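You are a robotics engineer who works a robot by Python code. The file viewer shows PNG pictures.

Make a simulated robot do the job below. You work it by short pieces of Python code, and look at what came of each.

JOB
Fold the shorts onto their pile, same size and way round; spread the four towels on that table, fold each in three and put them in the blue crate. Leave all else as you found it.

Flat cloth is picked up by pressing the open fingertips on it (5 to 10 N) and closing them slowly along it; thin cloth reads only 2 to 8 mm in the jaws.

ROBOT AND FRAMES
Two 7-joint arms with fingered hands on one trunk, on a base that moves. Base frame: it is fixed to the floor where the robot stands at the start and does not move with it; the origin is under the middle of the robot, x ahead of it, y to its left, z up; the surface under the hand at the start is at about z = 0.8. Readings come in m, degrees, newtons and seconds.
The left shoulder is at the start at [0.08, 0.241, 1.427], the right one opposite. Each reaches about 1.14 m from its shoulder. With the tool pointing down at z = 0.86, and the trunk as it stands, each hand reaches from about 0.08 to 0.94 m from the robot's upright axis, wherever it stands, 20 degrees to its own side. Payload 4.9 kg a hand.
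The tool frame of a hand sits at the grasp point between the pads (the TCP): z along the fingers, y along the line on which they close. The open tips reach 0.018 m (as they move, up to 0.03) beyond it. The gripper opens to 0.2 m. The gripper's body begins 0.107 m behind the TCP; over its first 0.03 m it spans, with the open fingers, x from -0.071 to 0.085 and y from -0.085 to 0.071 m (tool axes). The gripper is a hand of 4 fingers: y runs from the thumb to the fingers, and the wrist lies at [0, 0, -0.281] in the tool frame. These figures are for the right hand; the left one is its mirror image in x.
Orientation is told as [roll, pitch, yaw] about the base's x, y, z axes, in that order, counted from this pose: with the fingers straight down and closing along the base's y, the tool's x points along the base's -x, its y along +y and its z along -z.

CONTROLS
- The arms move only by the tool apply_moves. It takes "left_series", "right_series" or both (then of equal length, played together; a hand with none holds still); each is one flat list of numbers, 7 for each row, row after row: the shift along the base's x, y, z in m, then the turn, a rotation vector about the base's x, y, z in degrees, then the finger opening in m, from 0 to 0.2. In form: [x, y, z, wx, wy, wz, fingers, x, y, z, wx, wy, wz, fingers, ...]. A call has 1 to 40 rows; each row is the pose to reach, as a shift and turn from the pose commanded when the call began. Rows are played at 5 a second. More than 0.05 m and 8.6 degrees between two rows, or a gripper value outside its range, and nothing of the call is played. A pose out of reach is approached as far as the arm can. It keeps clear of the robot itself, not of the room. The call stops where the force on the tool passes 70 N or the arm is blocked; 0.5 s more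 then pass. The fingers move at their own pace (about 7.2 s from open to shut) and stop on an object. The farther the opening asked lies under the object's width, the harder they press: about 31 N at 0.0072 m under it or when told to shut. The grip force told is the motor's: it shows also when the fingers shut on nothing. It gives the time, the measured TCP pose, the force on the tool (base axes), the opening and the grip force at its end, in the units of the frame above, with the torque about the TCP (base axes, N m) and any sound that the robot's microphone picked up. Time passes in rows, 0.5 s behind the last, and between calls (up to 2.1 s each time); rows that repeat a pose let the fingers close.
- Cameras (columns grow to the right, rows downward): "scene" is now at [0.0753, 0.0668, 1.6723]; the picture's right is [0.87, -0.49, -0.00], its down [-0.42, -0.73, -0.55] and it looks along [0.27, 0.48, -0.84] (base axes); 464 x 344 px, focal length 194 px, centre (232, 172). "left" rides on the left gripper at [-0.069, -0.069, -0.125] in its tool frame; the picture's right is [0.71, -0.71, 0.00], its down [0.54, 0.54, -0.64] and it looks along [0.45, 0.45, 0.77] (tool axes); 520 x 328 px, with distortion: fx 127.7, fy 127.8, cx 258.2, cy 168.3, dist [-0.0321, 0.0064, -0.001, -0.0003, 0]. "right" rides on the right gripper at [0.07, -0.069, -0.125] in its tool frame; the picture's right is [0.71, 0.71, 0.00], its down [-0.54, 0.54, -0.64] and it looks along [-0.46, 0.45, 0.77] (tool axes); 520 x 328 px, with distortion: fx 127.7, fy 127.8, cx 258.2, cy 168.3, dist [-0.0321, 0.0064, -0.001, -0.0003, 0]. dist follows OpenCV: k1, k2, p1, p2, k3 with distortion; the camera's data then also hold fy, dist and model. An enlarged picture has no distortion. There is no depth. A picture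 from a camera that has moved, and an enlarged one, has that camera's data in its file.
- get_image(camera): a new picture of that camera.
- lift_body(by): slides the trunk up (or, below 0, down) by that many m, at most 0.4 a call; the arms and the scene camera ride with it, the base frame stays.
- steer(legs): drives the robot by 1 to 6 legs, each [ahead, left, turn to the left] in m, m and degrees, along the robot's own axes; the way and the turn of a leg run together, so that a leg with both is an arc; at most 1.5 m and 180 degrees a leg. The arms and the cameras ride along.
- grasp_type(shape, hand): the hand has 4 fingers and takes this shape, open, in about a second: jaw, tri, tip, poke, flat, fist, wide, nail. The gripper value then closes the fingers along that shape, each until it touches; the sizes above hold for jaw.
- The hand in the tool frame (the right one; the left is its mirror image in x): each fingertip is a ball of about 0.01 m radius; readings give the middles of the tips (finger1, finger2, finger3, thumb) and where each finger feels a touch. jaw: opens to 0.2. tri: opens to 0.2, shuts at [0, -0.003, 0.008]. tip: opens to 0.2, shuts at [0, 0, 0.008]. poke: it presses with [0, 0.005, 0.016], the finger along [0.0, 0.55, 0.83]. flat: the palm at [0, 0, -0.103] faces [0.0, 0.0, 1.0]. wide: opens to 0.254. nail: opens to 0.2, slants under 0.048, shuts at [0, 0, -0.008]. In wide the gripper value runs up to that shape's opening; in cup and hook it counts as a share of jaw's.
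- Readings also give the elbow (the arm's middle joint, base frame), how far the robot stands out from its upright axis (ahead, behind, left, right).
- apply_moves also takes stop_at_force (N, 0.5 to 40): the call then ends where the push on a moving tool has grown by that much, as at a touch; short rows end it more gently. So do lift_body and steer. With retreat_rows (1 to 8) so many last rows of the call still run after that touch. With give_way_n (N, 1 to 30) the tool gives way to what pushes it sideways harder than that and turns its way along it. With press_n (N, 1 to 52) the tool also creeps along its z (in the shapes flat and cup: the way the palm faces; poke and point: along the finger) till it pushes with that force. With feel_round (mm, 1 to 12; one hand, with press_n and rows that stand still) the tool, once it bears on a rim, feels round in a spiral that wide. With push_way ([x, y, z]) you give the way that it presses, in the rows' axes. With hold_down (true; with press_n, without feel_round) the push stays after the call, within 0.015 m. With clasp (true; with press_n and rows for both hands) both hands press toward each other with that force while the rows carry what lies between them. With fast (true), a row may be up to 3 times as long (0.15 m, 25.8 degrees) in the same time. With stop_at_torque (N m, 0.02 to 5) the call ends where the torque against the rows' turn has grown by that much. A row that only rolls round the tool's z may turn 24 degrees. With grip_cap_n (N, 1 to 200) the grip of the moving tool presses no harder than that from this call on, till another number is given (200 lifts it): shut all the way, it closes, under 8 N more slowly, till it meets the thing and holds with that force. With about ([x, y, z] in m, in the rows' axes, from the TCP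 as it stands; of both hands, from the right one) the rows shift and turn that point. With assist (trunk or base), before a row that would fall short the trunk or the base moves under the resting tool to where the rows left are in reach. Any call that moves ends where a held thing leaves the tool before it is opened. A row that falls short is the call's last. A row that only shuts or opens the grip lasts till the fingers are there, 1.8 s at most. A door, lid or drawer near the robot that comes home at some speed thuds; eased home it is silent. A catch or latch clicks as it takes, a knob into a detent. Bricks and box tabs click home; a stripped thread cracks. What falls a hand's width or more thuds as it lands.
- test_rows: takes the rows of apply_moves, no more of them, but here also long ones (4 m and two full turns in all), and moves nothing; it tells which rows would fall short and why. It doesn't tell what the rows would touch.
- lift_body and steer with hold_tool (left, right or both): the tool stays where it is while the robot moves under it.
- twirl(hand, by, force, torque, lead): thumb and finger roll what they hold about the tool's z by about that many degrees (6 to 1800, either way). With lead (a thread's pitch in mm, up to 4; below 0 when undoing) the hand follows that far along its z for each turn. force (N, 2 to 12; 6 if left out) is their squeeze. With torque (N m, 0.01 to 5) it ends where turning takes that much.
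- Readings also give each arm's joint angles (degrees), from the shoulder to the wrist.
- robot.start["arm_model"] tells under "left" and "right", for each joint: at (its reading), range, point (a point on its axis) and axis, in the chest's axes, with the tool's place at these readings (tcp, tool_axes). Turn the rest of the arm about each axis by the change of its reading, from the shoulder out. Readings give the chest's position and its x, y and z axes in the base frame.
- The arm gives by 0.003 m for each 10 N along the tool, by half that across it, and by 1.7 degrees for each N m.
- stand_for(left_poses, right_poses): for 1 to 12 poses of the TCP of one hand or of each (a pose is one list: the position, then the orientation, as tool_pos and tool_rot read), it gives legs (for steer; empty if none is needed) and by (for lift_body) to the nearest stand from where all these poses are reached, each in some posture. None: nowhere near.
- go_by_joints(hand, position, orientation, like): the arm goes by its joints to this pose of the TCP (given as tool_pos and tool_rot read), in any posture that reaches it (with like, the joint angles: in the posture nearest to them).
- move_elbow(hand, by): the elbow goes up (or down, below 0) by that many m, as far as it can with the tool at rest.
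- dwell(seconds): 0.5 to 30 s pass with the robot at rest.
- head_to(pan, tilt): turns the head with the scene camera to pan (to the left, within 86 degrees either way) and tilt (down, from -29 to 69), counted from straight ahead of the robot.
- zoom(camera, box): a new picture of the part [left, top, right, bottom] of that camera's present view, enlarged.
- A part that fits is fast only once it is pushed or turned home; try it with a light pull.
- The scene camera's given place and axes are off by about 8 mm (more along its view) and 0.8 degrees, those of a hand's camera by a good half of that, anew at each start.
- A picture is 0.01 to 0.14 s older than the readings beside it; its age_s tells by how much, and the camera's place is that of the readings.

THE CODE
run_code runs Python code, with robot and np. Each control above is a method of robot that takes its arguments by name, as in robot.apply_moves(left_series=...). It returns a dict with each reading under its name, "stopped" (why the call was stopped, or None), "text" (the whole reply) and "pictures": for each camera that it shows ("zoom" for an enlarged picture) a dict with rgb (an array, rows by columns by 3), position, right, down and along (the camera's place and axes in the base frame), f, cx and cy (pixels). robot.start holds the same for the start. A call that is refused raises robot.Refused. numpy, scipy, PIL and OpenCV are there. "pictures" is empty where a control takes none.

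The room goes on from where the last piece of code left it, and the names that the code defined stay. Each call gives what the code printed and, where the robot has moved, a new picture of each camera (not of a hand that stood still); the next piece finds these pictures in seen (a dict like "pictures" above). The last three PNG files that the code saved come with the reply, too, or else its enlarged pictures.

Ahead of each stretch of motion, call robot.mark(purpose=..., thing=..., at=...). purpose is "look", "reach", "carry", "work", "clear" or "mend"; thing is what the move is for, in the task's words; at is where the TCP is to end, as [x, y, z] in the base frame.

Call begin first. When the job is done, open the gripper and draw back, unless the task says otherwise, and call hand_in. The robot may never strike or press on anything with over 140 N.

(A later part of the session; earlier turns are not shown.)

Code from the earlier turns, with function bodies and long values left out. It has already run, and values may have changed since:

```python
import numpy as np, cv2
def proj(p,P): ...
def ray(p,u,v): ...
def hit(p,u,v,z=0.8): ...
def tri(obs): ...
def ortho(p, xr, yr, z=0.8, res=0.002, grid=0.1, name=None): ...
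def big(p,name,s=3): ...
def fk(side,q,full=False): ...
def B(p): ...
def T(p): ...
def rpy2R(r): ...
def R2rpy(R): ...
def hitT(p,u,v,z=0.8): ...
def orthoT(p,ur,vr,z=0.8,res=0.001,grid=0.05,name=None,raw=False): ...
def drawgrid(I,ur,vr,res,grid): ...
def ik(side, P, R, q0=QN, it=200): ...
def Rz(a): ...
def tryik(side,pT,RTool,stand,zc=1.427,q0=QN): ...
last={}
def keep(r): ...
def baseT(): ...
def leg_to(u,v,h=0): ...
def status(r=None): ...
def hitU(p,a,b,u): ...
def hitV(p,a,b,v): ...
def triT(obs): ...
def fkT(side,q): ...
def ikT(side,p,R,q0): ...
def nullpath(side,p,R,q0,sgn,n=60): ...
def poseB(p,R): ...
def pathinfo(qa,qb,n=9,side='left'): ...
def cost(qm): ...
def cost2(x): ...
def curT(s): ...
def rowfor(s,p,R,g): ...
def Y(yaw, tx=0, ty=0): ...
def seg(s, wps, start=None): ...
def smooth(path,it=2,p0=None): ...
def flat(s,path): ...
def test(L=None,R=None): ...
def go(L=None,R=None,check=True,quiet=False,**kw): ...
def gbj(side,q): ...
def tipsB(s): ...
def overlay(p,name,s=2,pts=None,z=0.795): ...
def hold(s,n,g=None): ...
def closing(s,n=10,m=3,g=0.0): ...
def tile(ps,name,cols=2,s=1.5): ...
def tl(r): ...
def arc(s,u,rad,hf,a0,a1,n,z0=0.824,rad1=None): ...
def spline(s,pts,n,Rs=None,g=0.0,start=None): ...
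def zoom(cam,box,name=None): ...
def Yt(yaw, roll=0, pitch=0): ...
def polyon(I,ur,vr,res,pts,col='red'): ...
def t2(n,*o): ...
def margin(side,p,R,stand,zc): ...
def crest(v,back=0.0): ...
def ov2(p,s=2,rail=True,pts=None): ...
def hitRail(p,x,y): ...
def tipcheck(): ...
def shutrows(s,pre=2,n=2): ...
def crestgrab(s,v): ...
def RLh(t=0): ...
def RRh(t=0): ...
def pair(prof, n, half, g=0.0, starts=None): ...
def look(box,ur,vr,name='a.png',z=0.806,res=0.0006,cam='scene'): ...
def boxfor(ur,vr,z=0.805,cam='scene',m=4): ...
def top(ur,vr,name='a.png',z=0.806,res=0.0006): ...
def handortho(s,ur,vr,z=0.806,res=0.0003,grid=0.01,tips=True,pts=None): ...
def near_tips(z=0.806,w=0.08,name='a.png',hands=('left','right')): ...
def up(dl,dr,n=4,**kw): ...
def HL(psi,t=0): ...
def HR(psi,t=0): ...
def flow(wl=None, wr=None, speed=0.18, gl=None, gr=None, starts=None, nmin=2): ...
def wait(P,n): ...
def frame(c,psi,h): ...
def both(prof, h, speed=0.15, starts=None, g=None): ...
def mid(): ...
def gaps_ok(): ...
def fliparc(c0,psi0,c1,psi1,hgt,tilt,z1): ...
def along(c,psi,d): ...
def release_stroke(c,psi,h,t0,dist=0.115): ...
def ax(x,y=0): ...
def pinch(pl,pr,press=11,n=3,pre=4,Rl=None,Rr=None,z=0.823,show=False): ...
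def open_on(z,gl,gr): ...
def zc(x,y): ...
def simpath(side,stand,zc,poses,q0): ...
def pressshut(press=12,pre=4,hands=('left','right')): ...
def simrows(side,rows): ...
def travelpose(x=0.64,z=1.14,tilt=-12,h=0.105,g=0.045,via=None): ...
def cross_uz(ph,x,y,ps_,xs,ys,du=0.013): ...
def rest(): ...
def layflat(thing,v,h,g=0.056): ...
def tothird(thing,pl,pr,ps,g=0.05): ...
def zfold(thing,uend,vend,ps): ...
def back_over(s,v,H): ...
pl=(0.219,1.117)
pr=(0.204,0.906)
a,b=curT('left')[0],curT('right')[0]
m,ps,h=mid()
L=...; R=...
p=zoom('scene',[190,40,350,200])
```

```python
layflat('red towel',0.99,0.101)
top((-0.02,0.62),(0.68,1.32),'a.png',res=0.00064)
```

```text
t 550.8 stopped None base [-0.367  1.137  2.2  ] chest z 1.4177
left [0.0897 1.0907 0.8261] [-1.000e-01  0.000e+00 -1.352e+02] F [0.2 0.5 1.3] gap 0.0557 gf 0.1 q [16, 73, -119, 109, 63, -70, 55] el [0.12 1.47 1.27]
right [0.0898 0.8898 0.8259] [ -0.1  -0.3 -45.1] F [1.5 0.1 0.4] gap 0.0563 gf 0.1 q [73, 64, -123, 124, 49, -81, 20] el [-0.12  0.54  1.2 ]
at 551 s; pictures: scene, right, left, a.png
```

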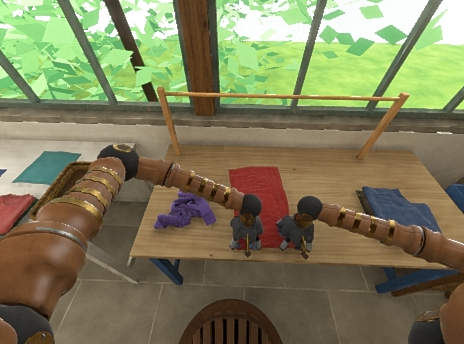

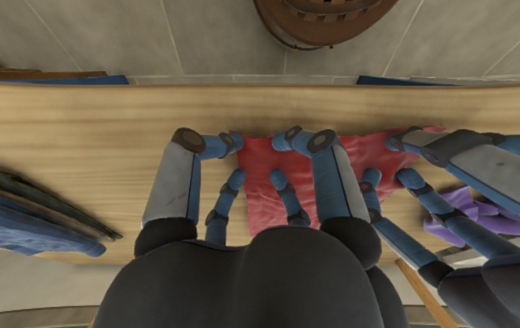

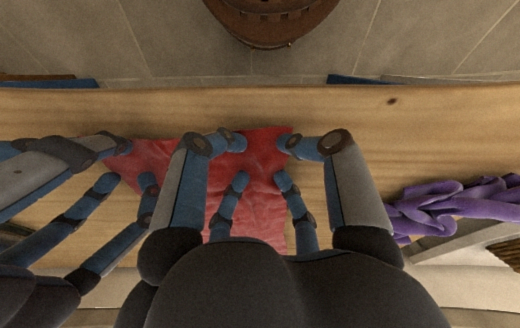

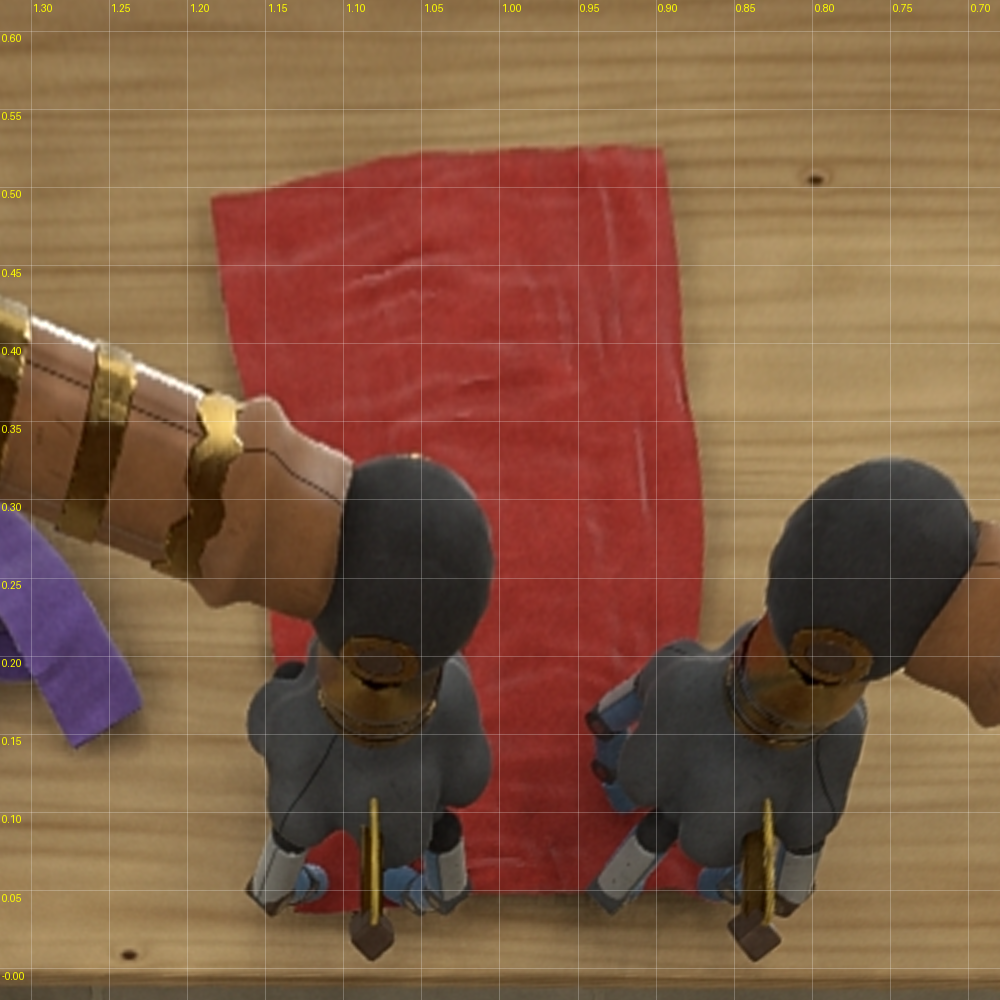

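```python
near_tips(name='b.png')
pl=(0.374,1.124); pr=(0.396,0.918); ps=6
tothird('red towel',pl,pr,ps)
near_tips(name='c.png')
top((-0.02,0.62),(0.68,1.32),'a.png',res=0.00064)
```

```text
t 553.3 stopped None base [-0.367  1.137  2.2  ] chest z 1.4183
left [0.374  1.1242 0.8556] [  -0.2   -0.2 -129.2] F [ 0.1  0.1 -1.2] gap 0.0504 gf 0.0 q [10, 76, -107, 67, 82, -69, 20] el [0.13 1.43 1.29]
right [0.3964 0.9181 0.8562] [ -0.1   0.2 -39.2] F [0.2 1.5 0.1] gap 0.0501 gf 0.0 q [40, 68, -98, 77, 69, -78, -8] el [0.07 0.68 1.24]
at 553 s; pictures: scene, right, left, b.png, c.png, a.png
```

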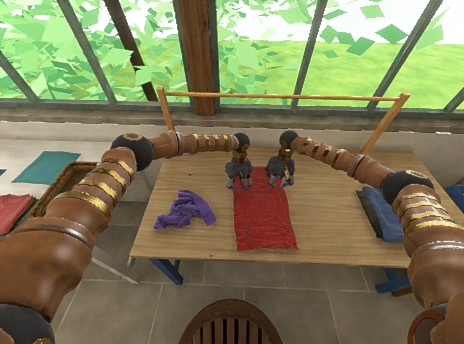

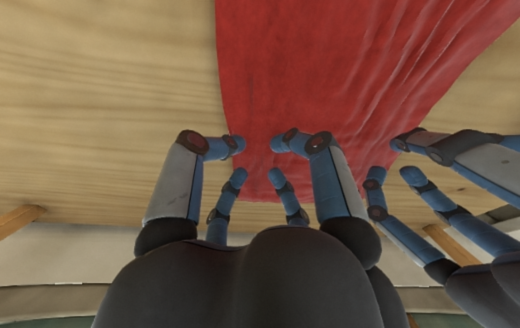

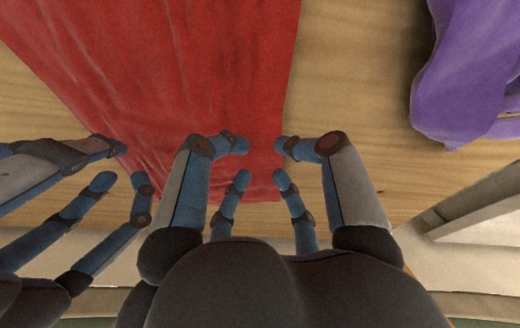

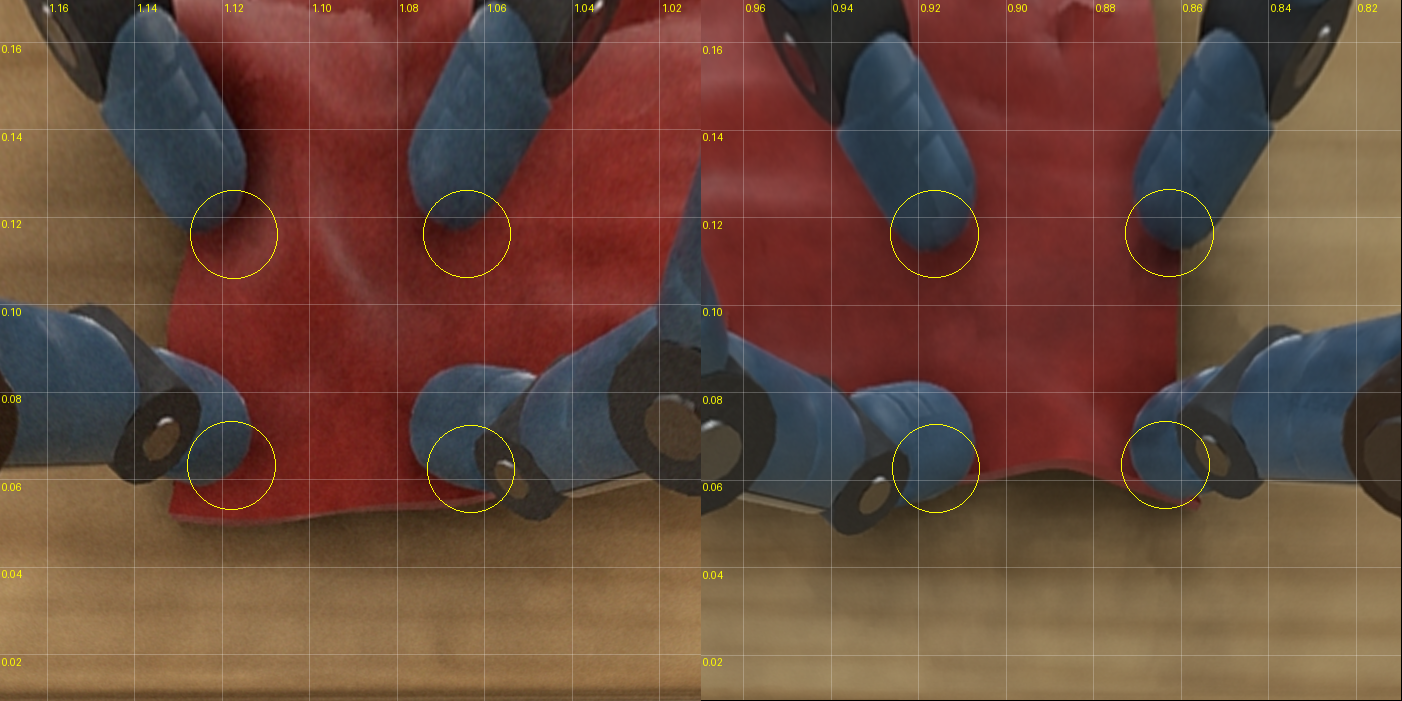

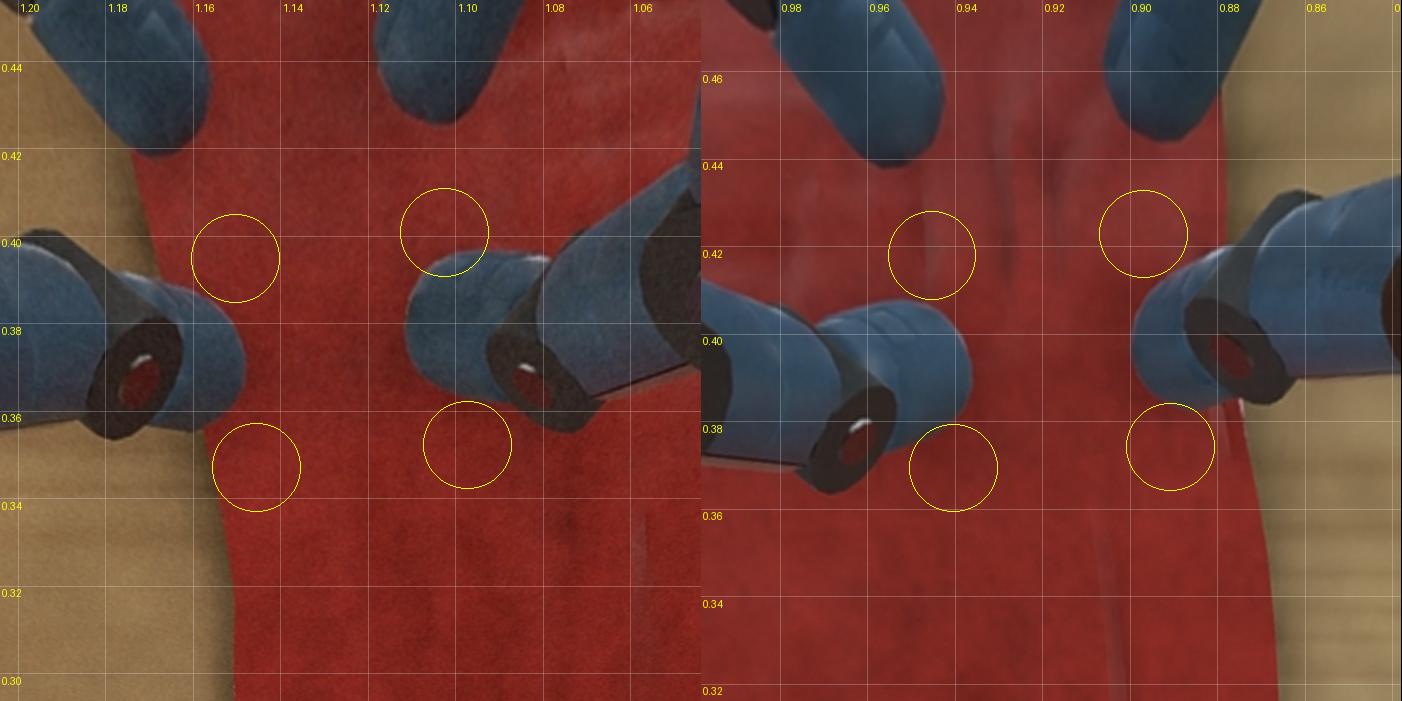

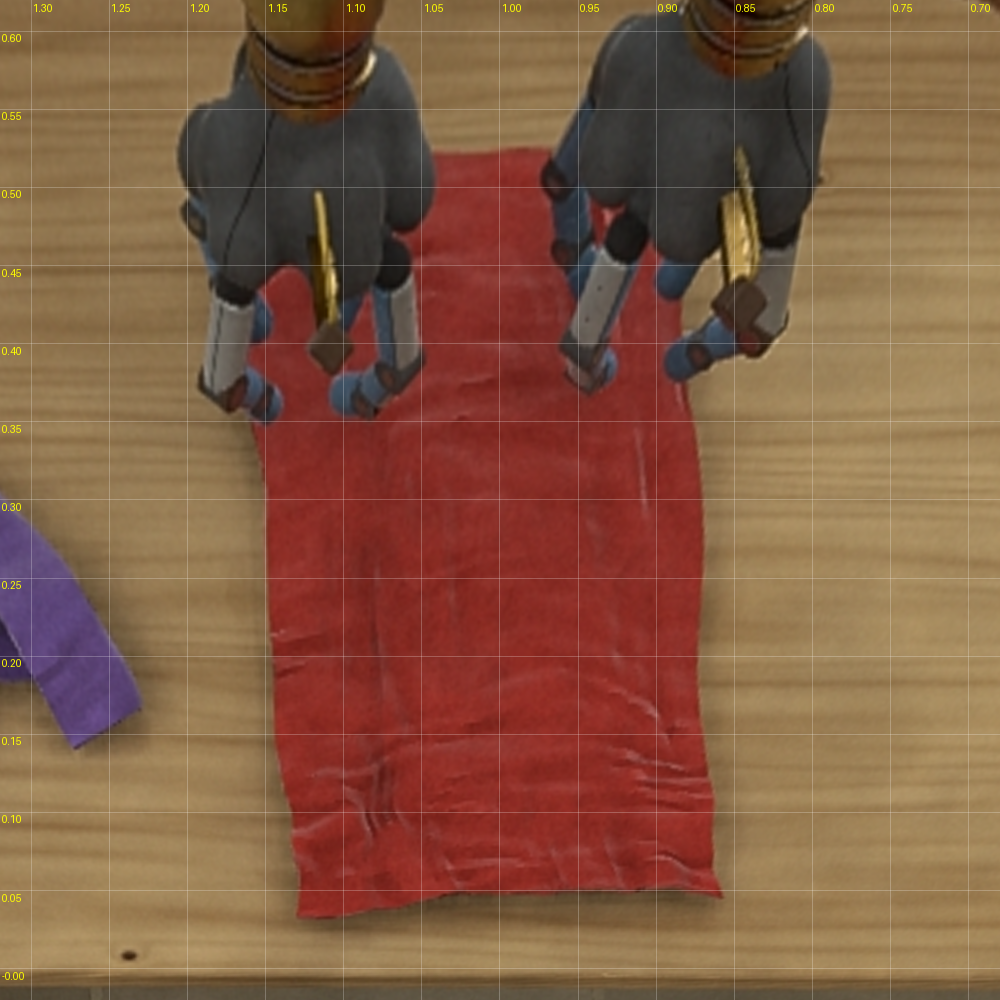

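```python
robot.mark(purpose='reach',thing='red towel',at=B([0.385,1.02,0.822]).tolist())
pinch((0.374,1.122),(0.396,0.915),press=11,Rl=HL(8),Rr=HR(5),z=0.824,n=2,pre=3)
if min(last['left_finger_gap'],last['right_finger_gap'])>0.0105 and rest():
    zfold('red towel',0.09,1.003,2.5)
    top((-0.02,0.42),(0.78,1.22),'a.png',res=0.0005)
    near_tips(z=0.812,name='b.png')
```

```text
t 557.5 stopped None base [-0.367  1.137  2.2  ] chest z 1.4182
left [0.3747 1.1201 0.8213] [ 3.000e-01  1.000e-01 -1.268e+02] F [-0.1 -3.2  8.3] gap 0.0137 gf 30.8 q [8, 72, -107, 63, 80, -67, 21] el [0.13 1.42 1.27]
right [0.396  0.9159 0.8209] [  0.5  -0.3 -39.7] F [0.9 4.  8. ] gap 0.0154 gf 30.9 q [40, 65, -98, 74, 67, -75, -9] el [0.06 0.68 1.22]
t 560.8 stopped None base [-0.367  1.137  2.2  ] chest z 1.4182
left [0.0853 1.1048 0.8292] [   0.     0.2 -132.2] F [ 2.1 -2.   4.6] gap 0.0137 gf 31.5 q [18, 72, -119, 111, 61, -71, 58] el [0.11 1.49 1.26]
right [0.0936 0.9027 0.8292] [ -0.2   0.3 -42.2] F [4.9 2.5 4.7] gap 0.0154 gf 31.0 q [71, 63, -122, 124, 50, -82, 18] el [-0.11  0.55  1.2 ]
at 561 s; pictures: scene, right, left, a.png, b.png
```

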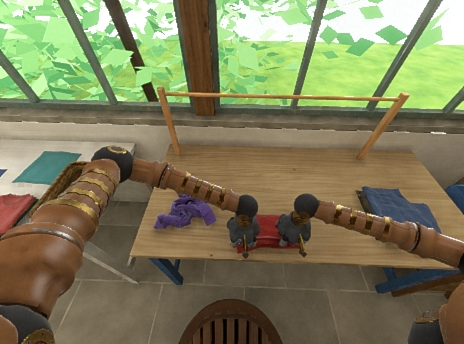

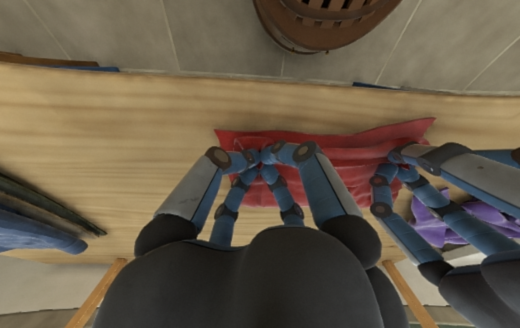

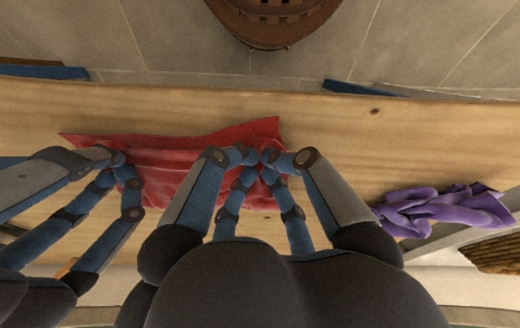

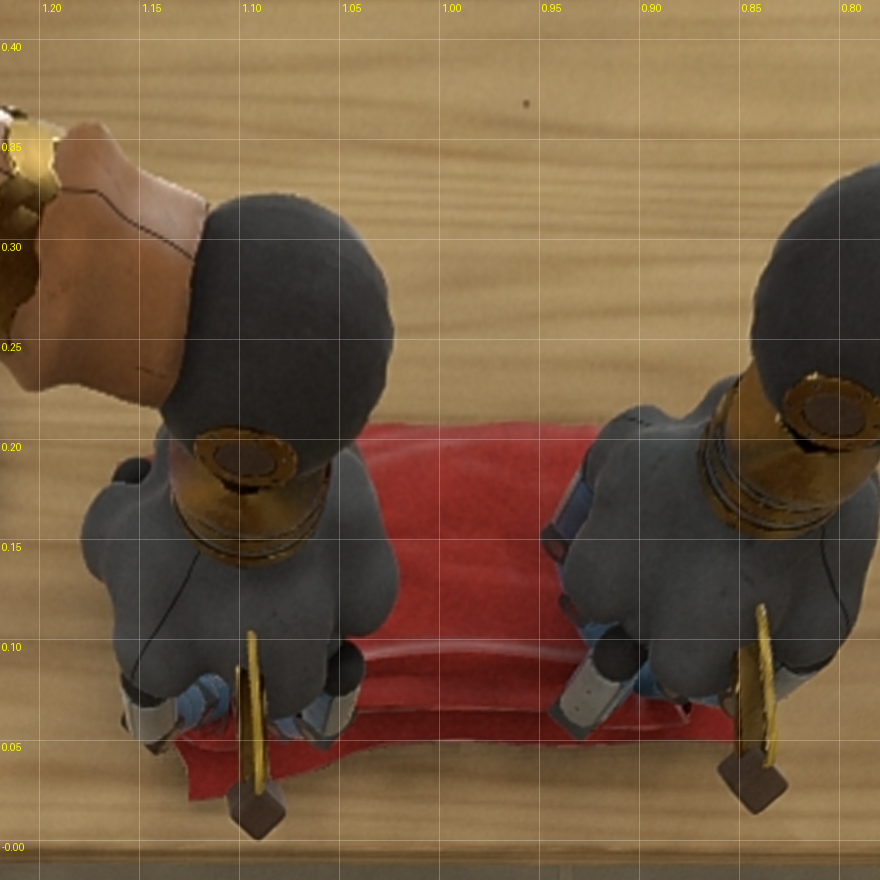

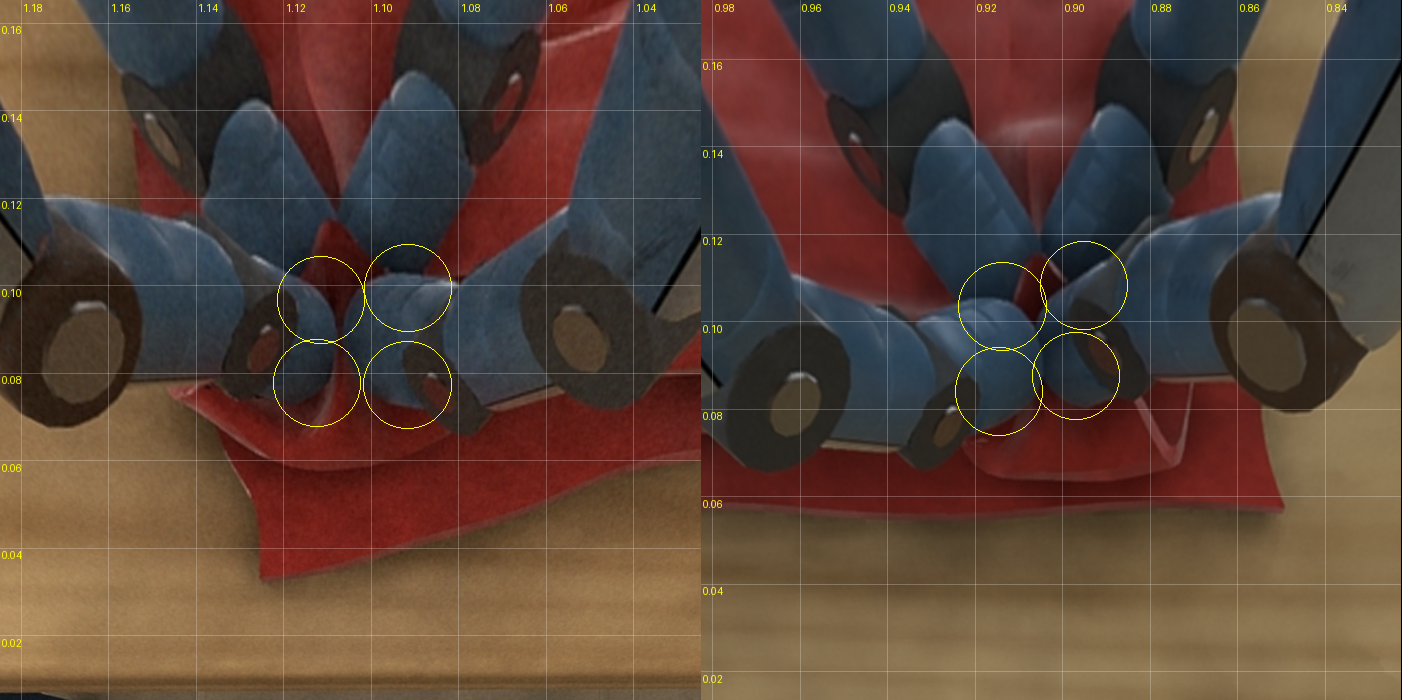

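```python
robot.mark(purpose='clear',thing='red towel',at=B([0.09,1.003,0.833]).tolist())
a,Ra=curT('left'); b,Rb=curT('right')
L=[((a[0]-0.001,a[1],0.832),Ra,0.054)]; R=[((b[0],b[1],0.832),Rb,0.054)]
go(L,R)
if rest():
    robot.mark(purpose='reach',thing='red towel',at=B([0.168,1.006,0.862]).tolist())
    L,R=flow([((a[0]+0.002,a[1],0.864),HL(3)),((0.125,1.105,0.876),HL(3)),((0.161,1.106,0.864),HL(3))],[((b[0]+0.002,b[1],0.864),HR(3)),((0.135,0.905,0.876),HR(3)),((0.173,0.908,0.864),HR(3))],speed=0.15,gl=0.054,gr=0.054)
    go(L,R)
near_tips(z=0.815,name='b.png')
top((-0.02,0.42),(0.78,1.22),'a.png',z=0.812,res=0.0005)
```

```text
t 561.5 stopped None base [-0.367  1.137  2.2  ] chest z 1.4178
left [0.0837 1.1059 0.8302] [  -0.2    0.2 -132.2] F [0.1 1.2 1.9] gap 0.054 gf 0.0 q [18, 72, -119, 111, 62, -71, 58] el [0.11 1.49 1.26]
right [0.093  0.9014 0.8306] [ -0.4   0.4 -42.2] F [0.8 1.1 0.5] gap 0.0526 gf 0.0 q [71, 63, -122, 124, 50, -82, 18] el [-0.11  0.55  1.2 ]
STOPPED stopped in row 3 (right hand): the held thing left the tool; the commanded pose is now the measured one
t 562.7 stopped stopped in row 3 (right hand): the held thing left the tool; the commanded pose is now the measured one base [-0.367  1.137  2.2  ] chest z 1.4178
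left [0.0937 1.1046 0.867 ] [ 0.000e+00 -1.000e-01 -1.322e+02] F [-1.4  0.8 -0.3] gap 0.0571 gf 0.1 q [19, 75, -116, 113, 65, -73, 58] el [0.12 1.5  1.29]
right [0.1025 0.9028 0.8676] [  0.2  -0.2 -42.3] F [-0.4  1.3 -0.7] gap 0.0554 gf 0.0 q [71, 65, -118, 127, 53, -85, 18] el [-0.1   0.54  1.21]
at 563 s; pictures: scene, right, left, b.png, a.png
```

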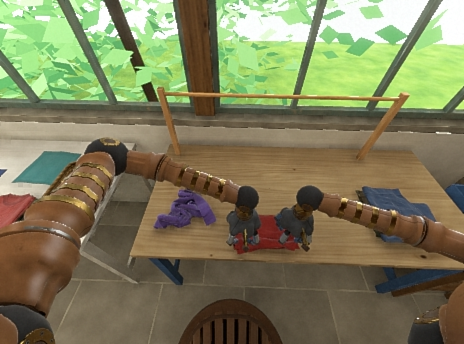

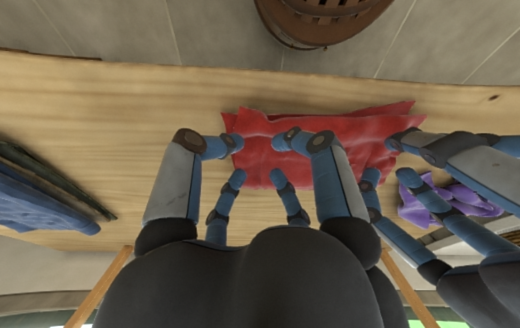

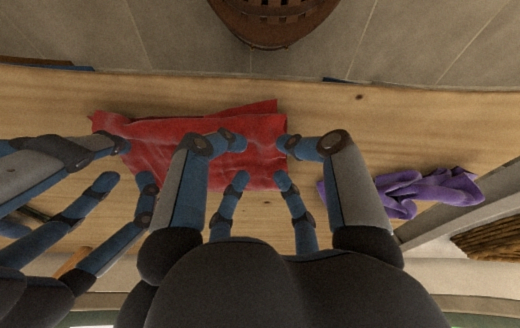

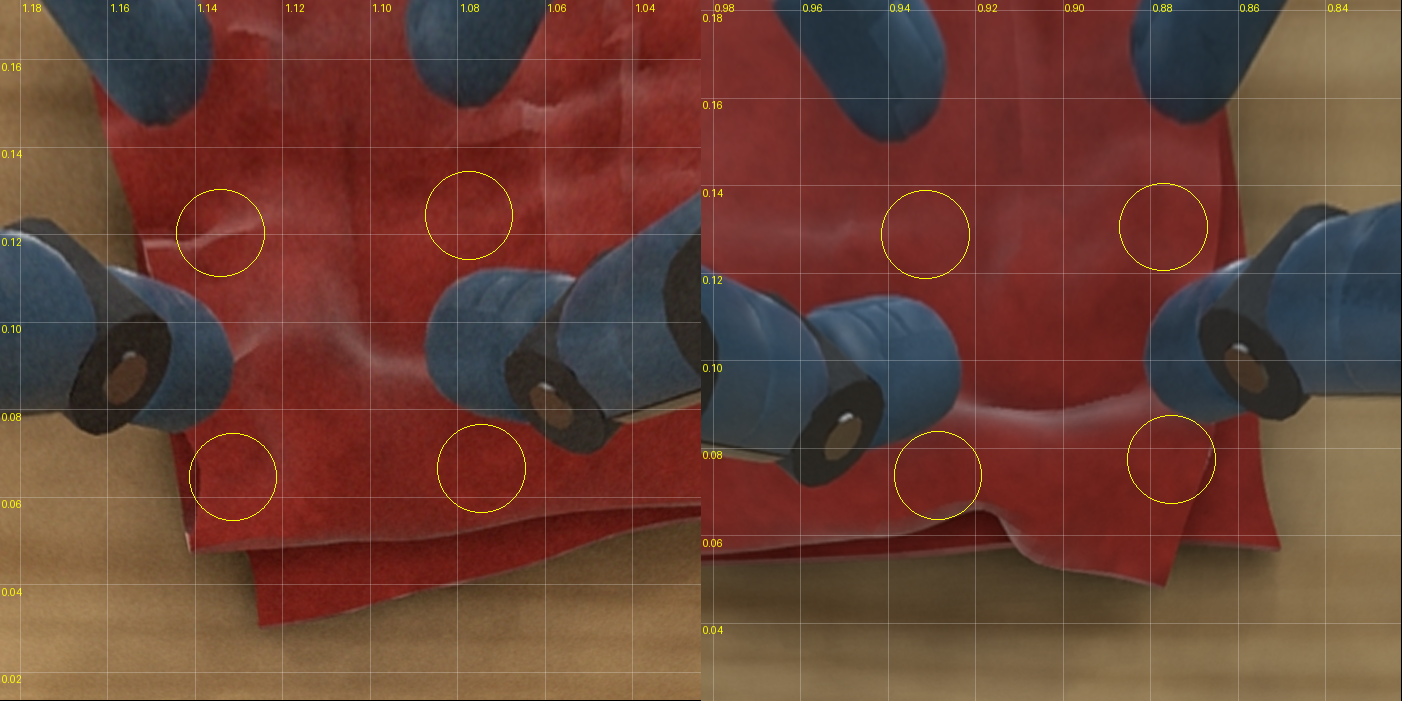

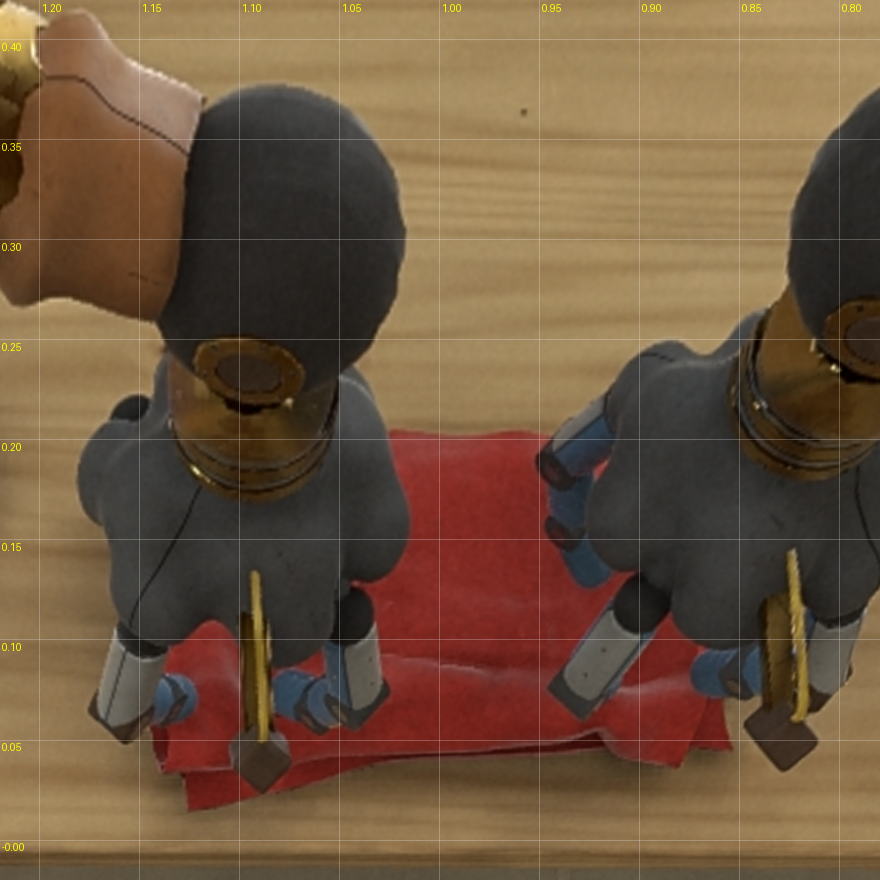

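```python
ims=[handortho('left',(0.12,0.28),(1.04,1.20),z=0.814,res=0.16/600,grid=0.02,tips=False),handortho('right',(0.12,0.28),(0.82,0.98),z=0.814,res=0.16/600,grid=0.02,tips=False)]
tile(ims,'a.png',s=1)
```

```text
at 563 s; pictures: a.png
```

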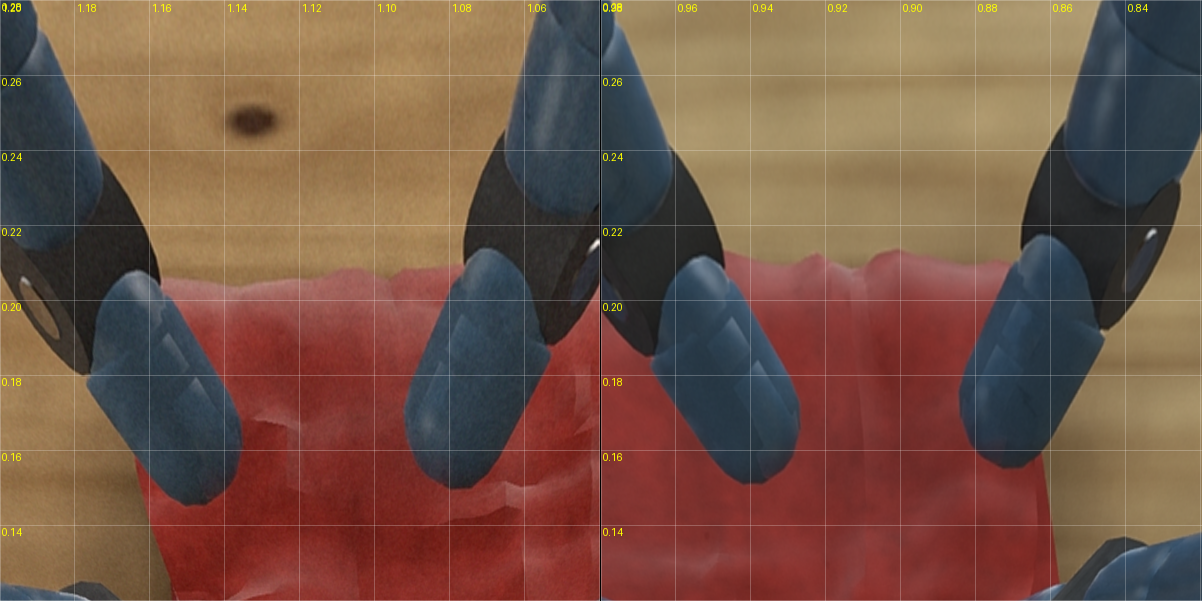

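```python
robot.mark(purpose='reach',thing='red towel',at=B([0.165,1.006,0.83]).tolist())
L,R=flow([((0.145,1.105,0.868),HL(3)),((0.162,1.105,0.852),HL(2)),((0.162,1.105,0.833),HL(2))],[((0.15,0.906,0.868),HR(3)),((0.167,0.907,0.852),HR(1)),((0.167,0.907,0.833),HR(1))],speed=0.12,gl=0.054,gr=0.054)
go(L,R,quiet=True)
if rest(): pressshut(press=12,pre=3)
near_tips(z=0.815,name='b.png')
```

```text
pressed [(array([0.1616, 1.1046, 0.8292]), [-0.1, 0.1, 7.2]), (array([0.1664, 0.9075, 0.8286]), [0.8, 1.6, 7.8])]
t 567.8 stopped None base [-0.367  1.137  2.2  ] chest z 1.4184
left [0.1611 1.1019 0.8294] [   0.3   -0.2 -133.4] F [ 0.5 -6.9  5. ] gap 0.0302 gf 31.1 q [17, 73, -116, 101, 67, -69, 47] el [0.12 1.49 1.27]
right [0.1664 0.9105 0.8287] [  0.5   0.2 -44. ] F [2.8 7.7 7. ] gap 0.0246 gf 31.2 q [65, 62, -114, 115, 54, -82, 14] el [-0.07  0.57  1.19]
at 568 s; pictures: scene, right, left, b.png
```

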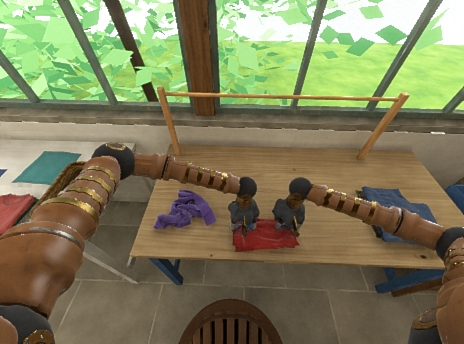

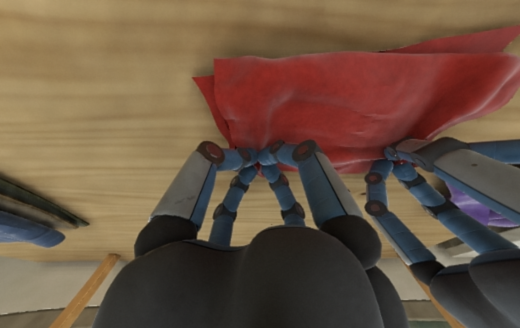

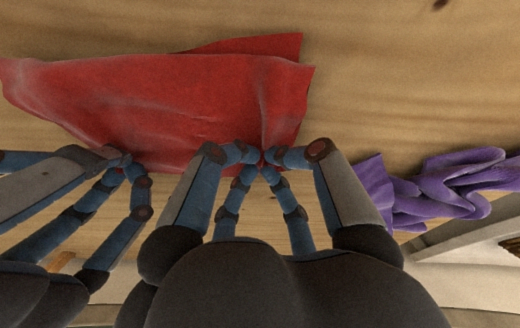

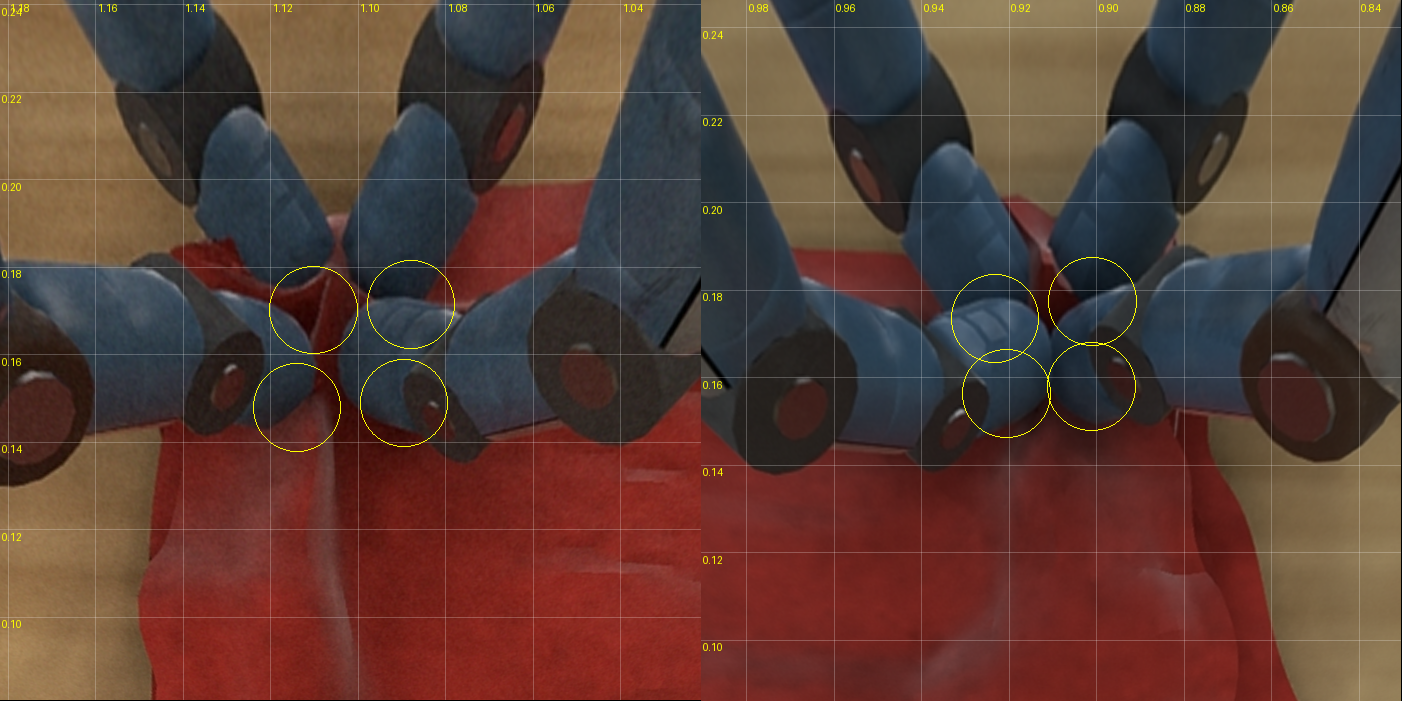

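```python
m,ps,h=mid(); print(m,ps,h)
robot.mark(purpose='carry',thing='red towel',at=B([0.245,1.07,1.10]).tolist())
L,R=both([(0.158,1.006,0.89,1.5,0),(0.175,1.015,0.985,1.5,-2),(0.245,1.07,1.10,2,-6)],0.092,speed=0.16)
go(L,R)
p=zoom('scene',[190,140,330,260]); big(p,'a.png',2)
b=baseT(); e=T(last['right_elbow']); rel=Rz(-b[2])@(e-np.array([b[0],b[1],0])); print('elbow after', np.array([-0.338,0.24,0])+Rz(-26)@rel)
```

```text
[0.16372493 1.00618774 0.82905   ] 1.5736260171096332 0.09575857663937991
t 570.5 stopped None base [-0.367  1.137  2.2  ] chest z 1.4176
left [0.2418 1.1638 1.0977] [   4.1    3.9 -132.5] F [ 0.  -5.3 -0.7] gap 0.0294 gf 30.6 q [28, 93, -97, 112, 84, -82, 41] el [0.12 1.57 1.43]
right [0.2485 0.9767 1.0969] [  3.9  -4.1 -43. ] F [ 0.   4.8 -1. ] gap 0.0238 gf 31.6 q [50, 76, -86, 121, 74, -98, 23] el [0.04 0.6  1.32]
elbow after [-0.22727029 -0.4248316   1.316     ]
at 571 s; pictures: scene, right, left, a.png
```

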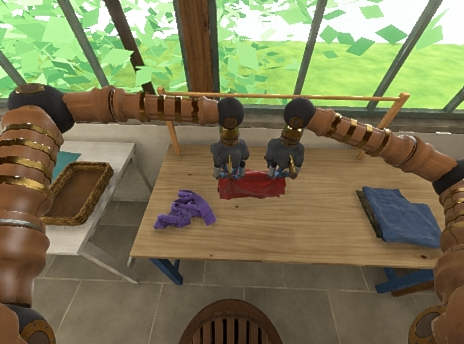

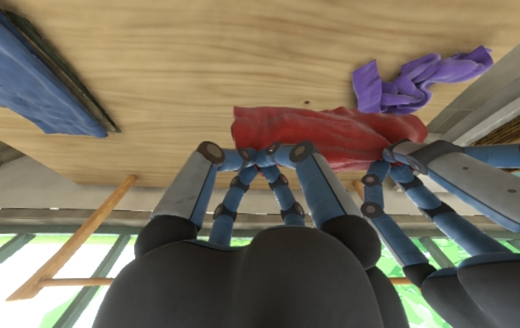

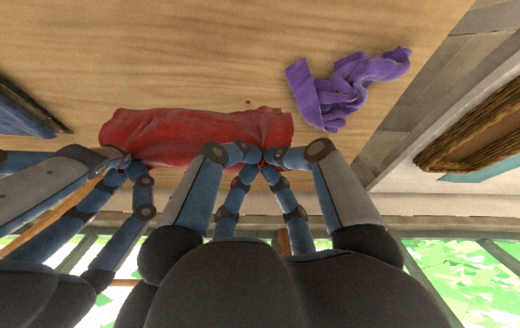

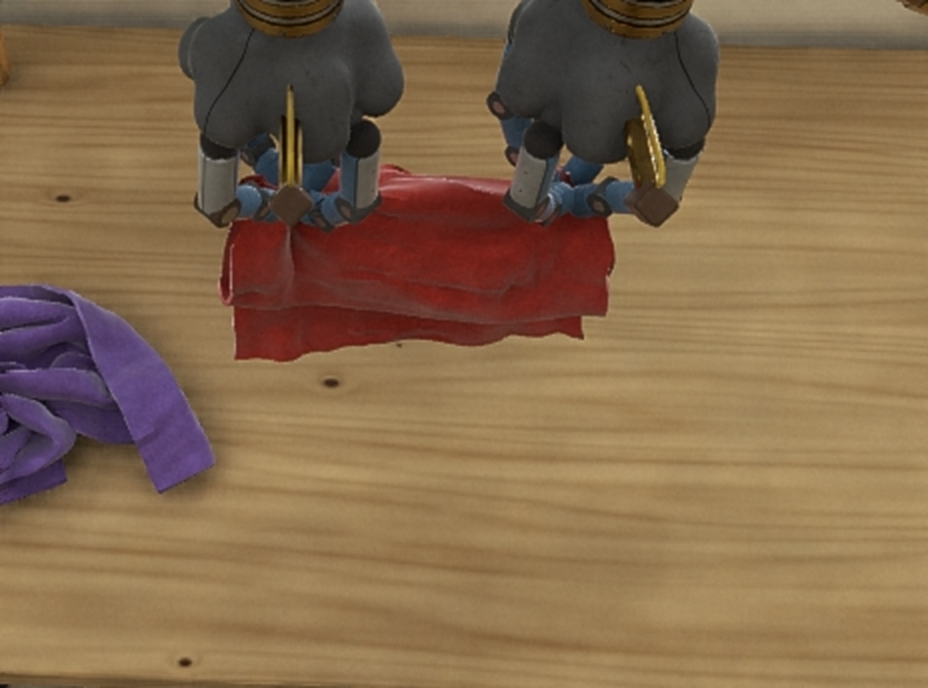

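```python
pS=p
pl_=zoom('left',[200,80,320,156]); pr_=zoom('right',[200,80,320,156]); pPur2=zoom('left',[275,35,425,140]); pPur3=zoom('right',[340,35,500,130])
tile([pl_,pr_,pPur2,pPur3],'b.png',cols=2,s=1.3)
robot.mark(purpose='carry',thing='red towel',at=B([0.17,-0.11,1.10]).tolist())
status(robot.steer(legs=[leg_to(-0.338,0.24,-26)]))
print(mid())
```

```text
t 579.2 stopped None base [ -0.318   0.277 -24.   ] chest z 1.4176
left [0.2392 0.0344 1.0972] [   4.1    4.  -158.4] F [-3.1 -4.8  0. ] gap 0.0294 gf 31.0 q [27, 93, -97, 112, 84, -82, 41] el [0.3  0.45 1.43]
right [ 0.1634 -0.1364  1.0966] [  4.   -4.1 -68.9] F [5.  3.7 1. ] gap 0.0238 gf 31.4 q [50, 76, -86, 121, 74, -98, 23] el [-0.18 -0.38  1.32]
(array([ 0.20130608, -0.05100972,  1.0969    ]), np.float64(-23.928809848832127), np.float64(0.09343928510000495))
at 579 s; pictures: scene, right, left, b.png
```

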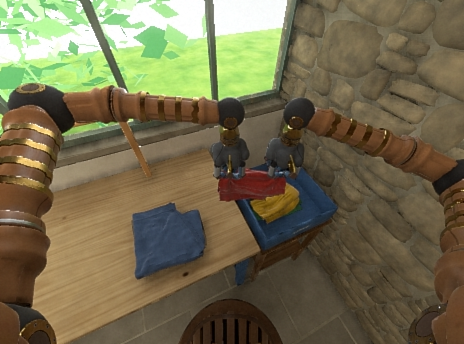

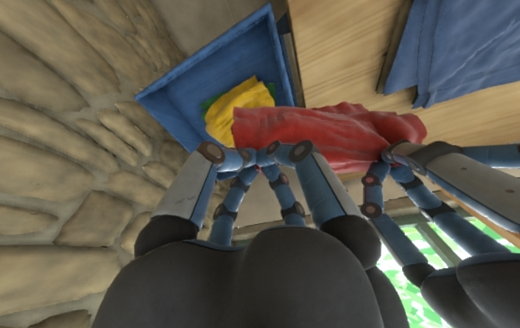

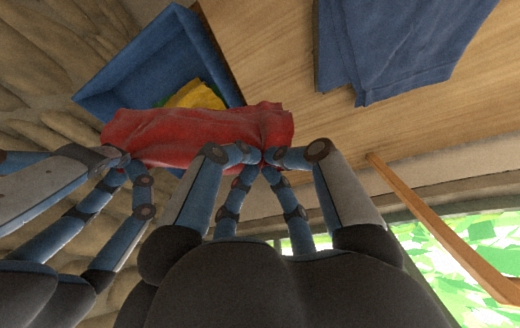

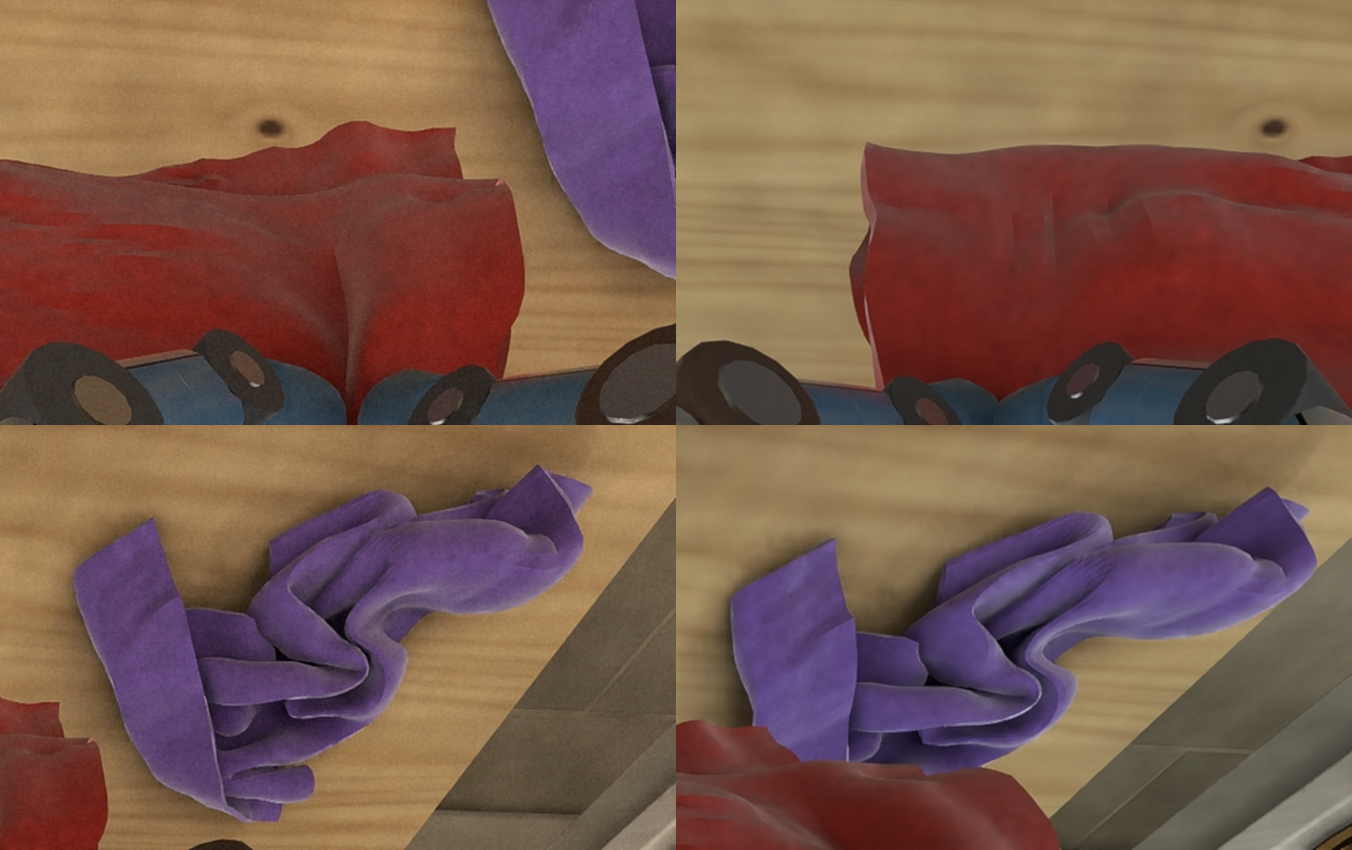

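```python
print('hem L',triT([(pl_,455/1.3,128/1.3),(pS,236/2,358/2)]))
print('fold R',triT([(pr_,(866-676)/1.3,142/1.3),(pS,606/2,315/2)]))
print('fold L',triT([(pl_,505/1.3,181/1.3),(pS,226/2,303/2)]))
handortho('right',(0.0,0.46),(-0.48,-0.02),z=0.75,res=0.0005,grid=0.02,tips=False).save('a.png')
prof=[(0.20,-0.135,1.085,-13,-4),(0.185,-0.238,1.055,-1,-2),(0.160,-0.243,0.965,0,0),(0.19,-0.243,0.91,0,0),(0.222,-0.243,0.87,0,0),(0.24,-0.243,0.832,0,0),(0.266,-0.243,0.798,0,0),(0.275,-0.243,0.779,0,0)]
L,R=both(prof,0.092,speed=0.14); print(len(L),test(L,R))
```

```text
hem L (array([0.2471, 1.2195, 0.8505]), array([0.0056, 0.0056]))
fold R (array([0.2261, 0.9281, 0.9605]), array([0.0013, 0.0013]))
fold L (array([0.2234, 1.2183, 0.9713]), array([0.0048, 0.0048]))
20 True
at 581 s; pictures: scene, a.png
```

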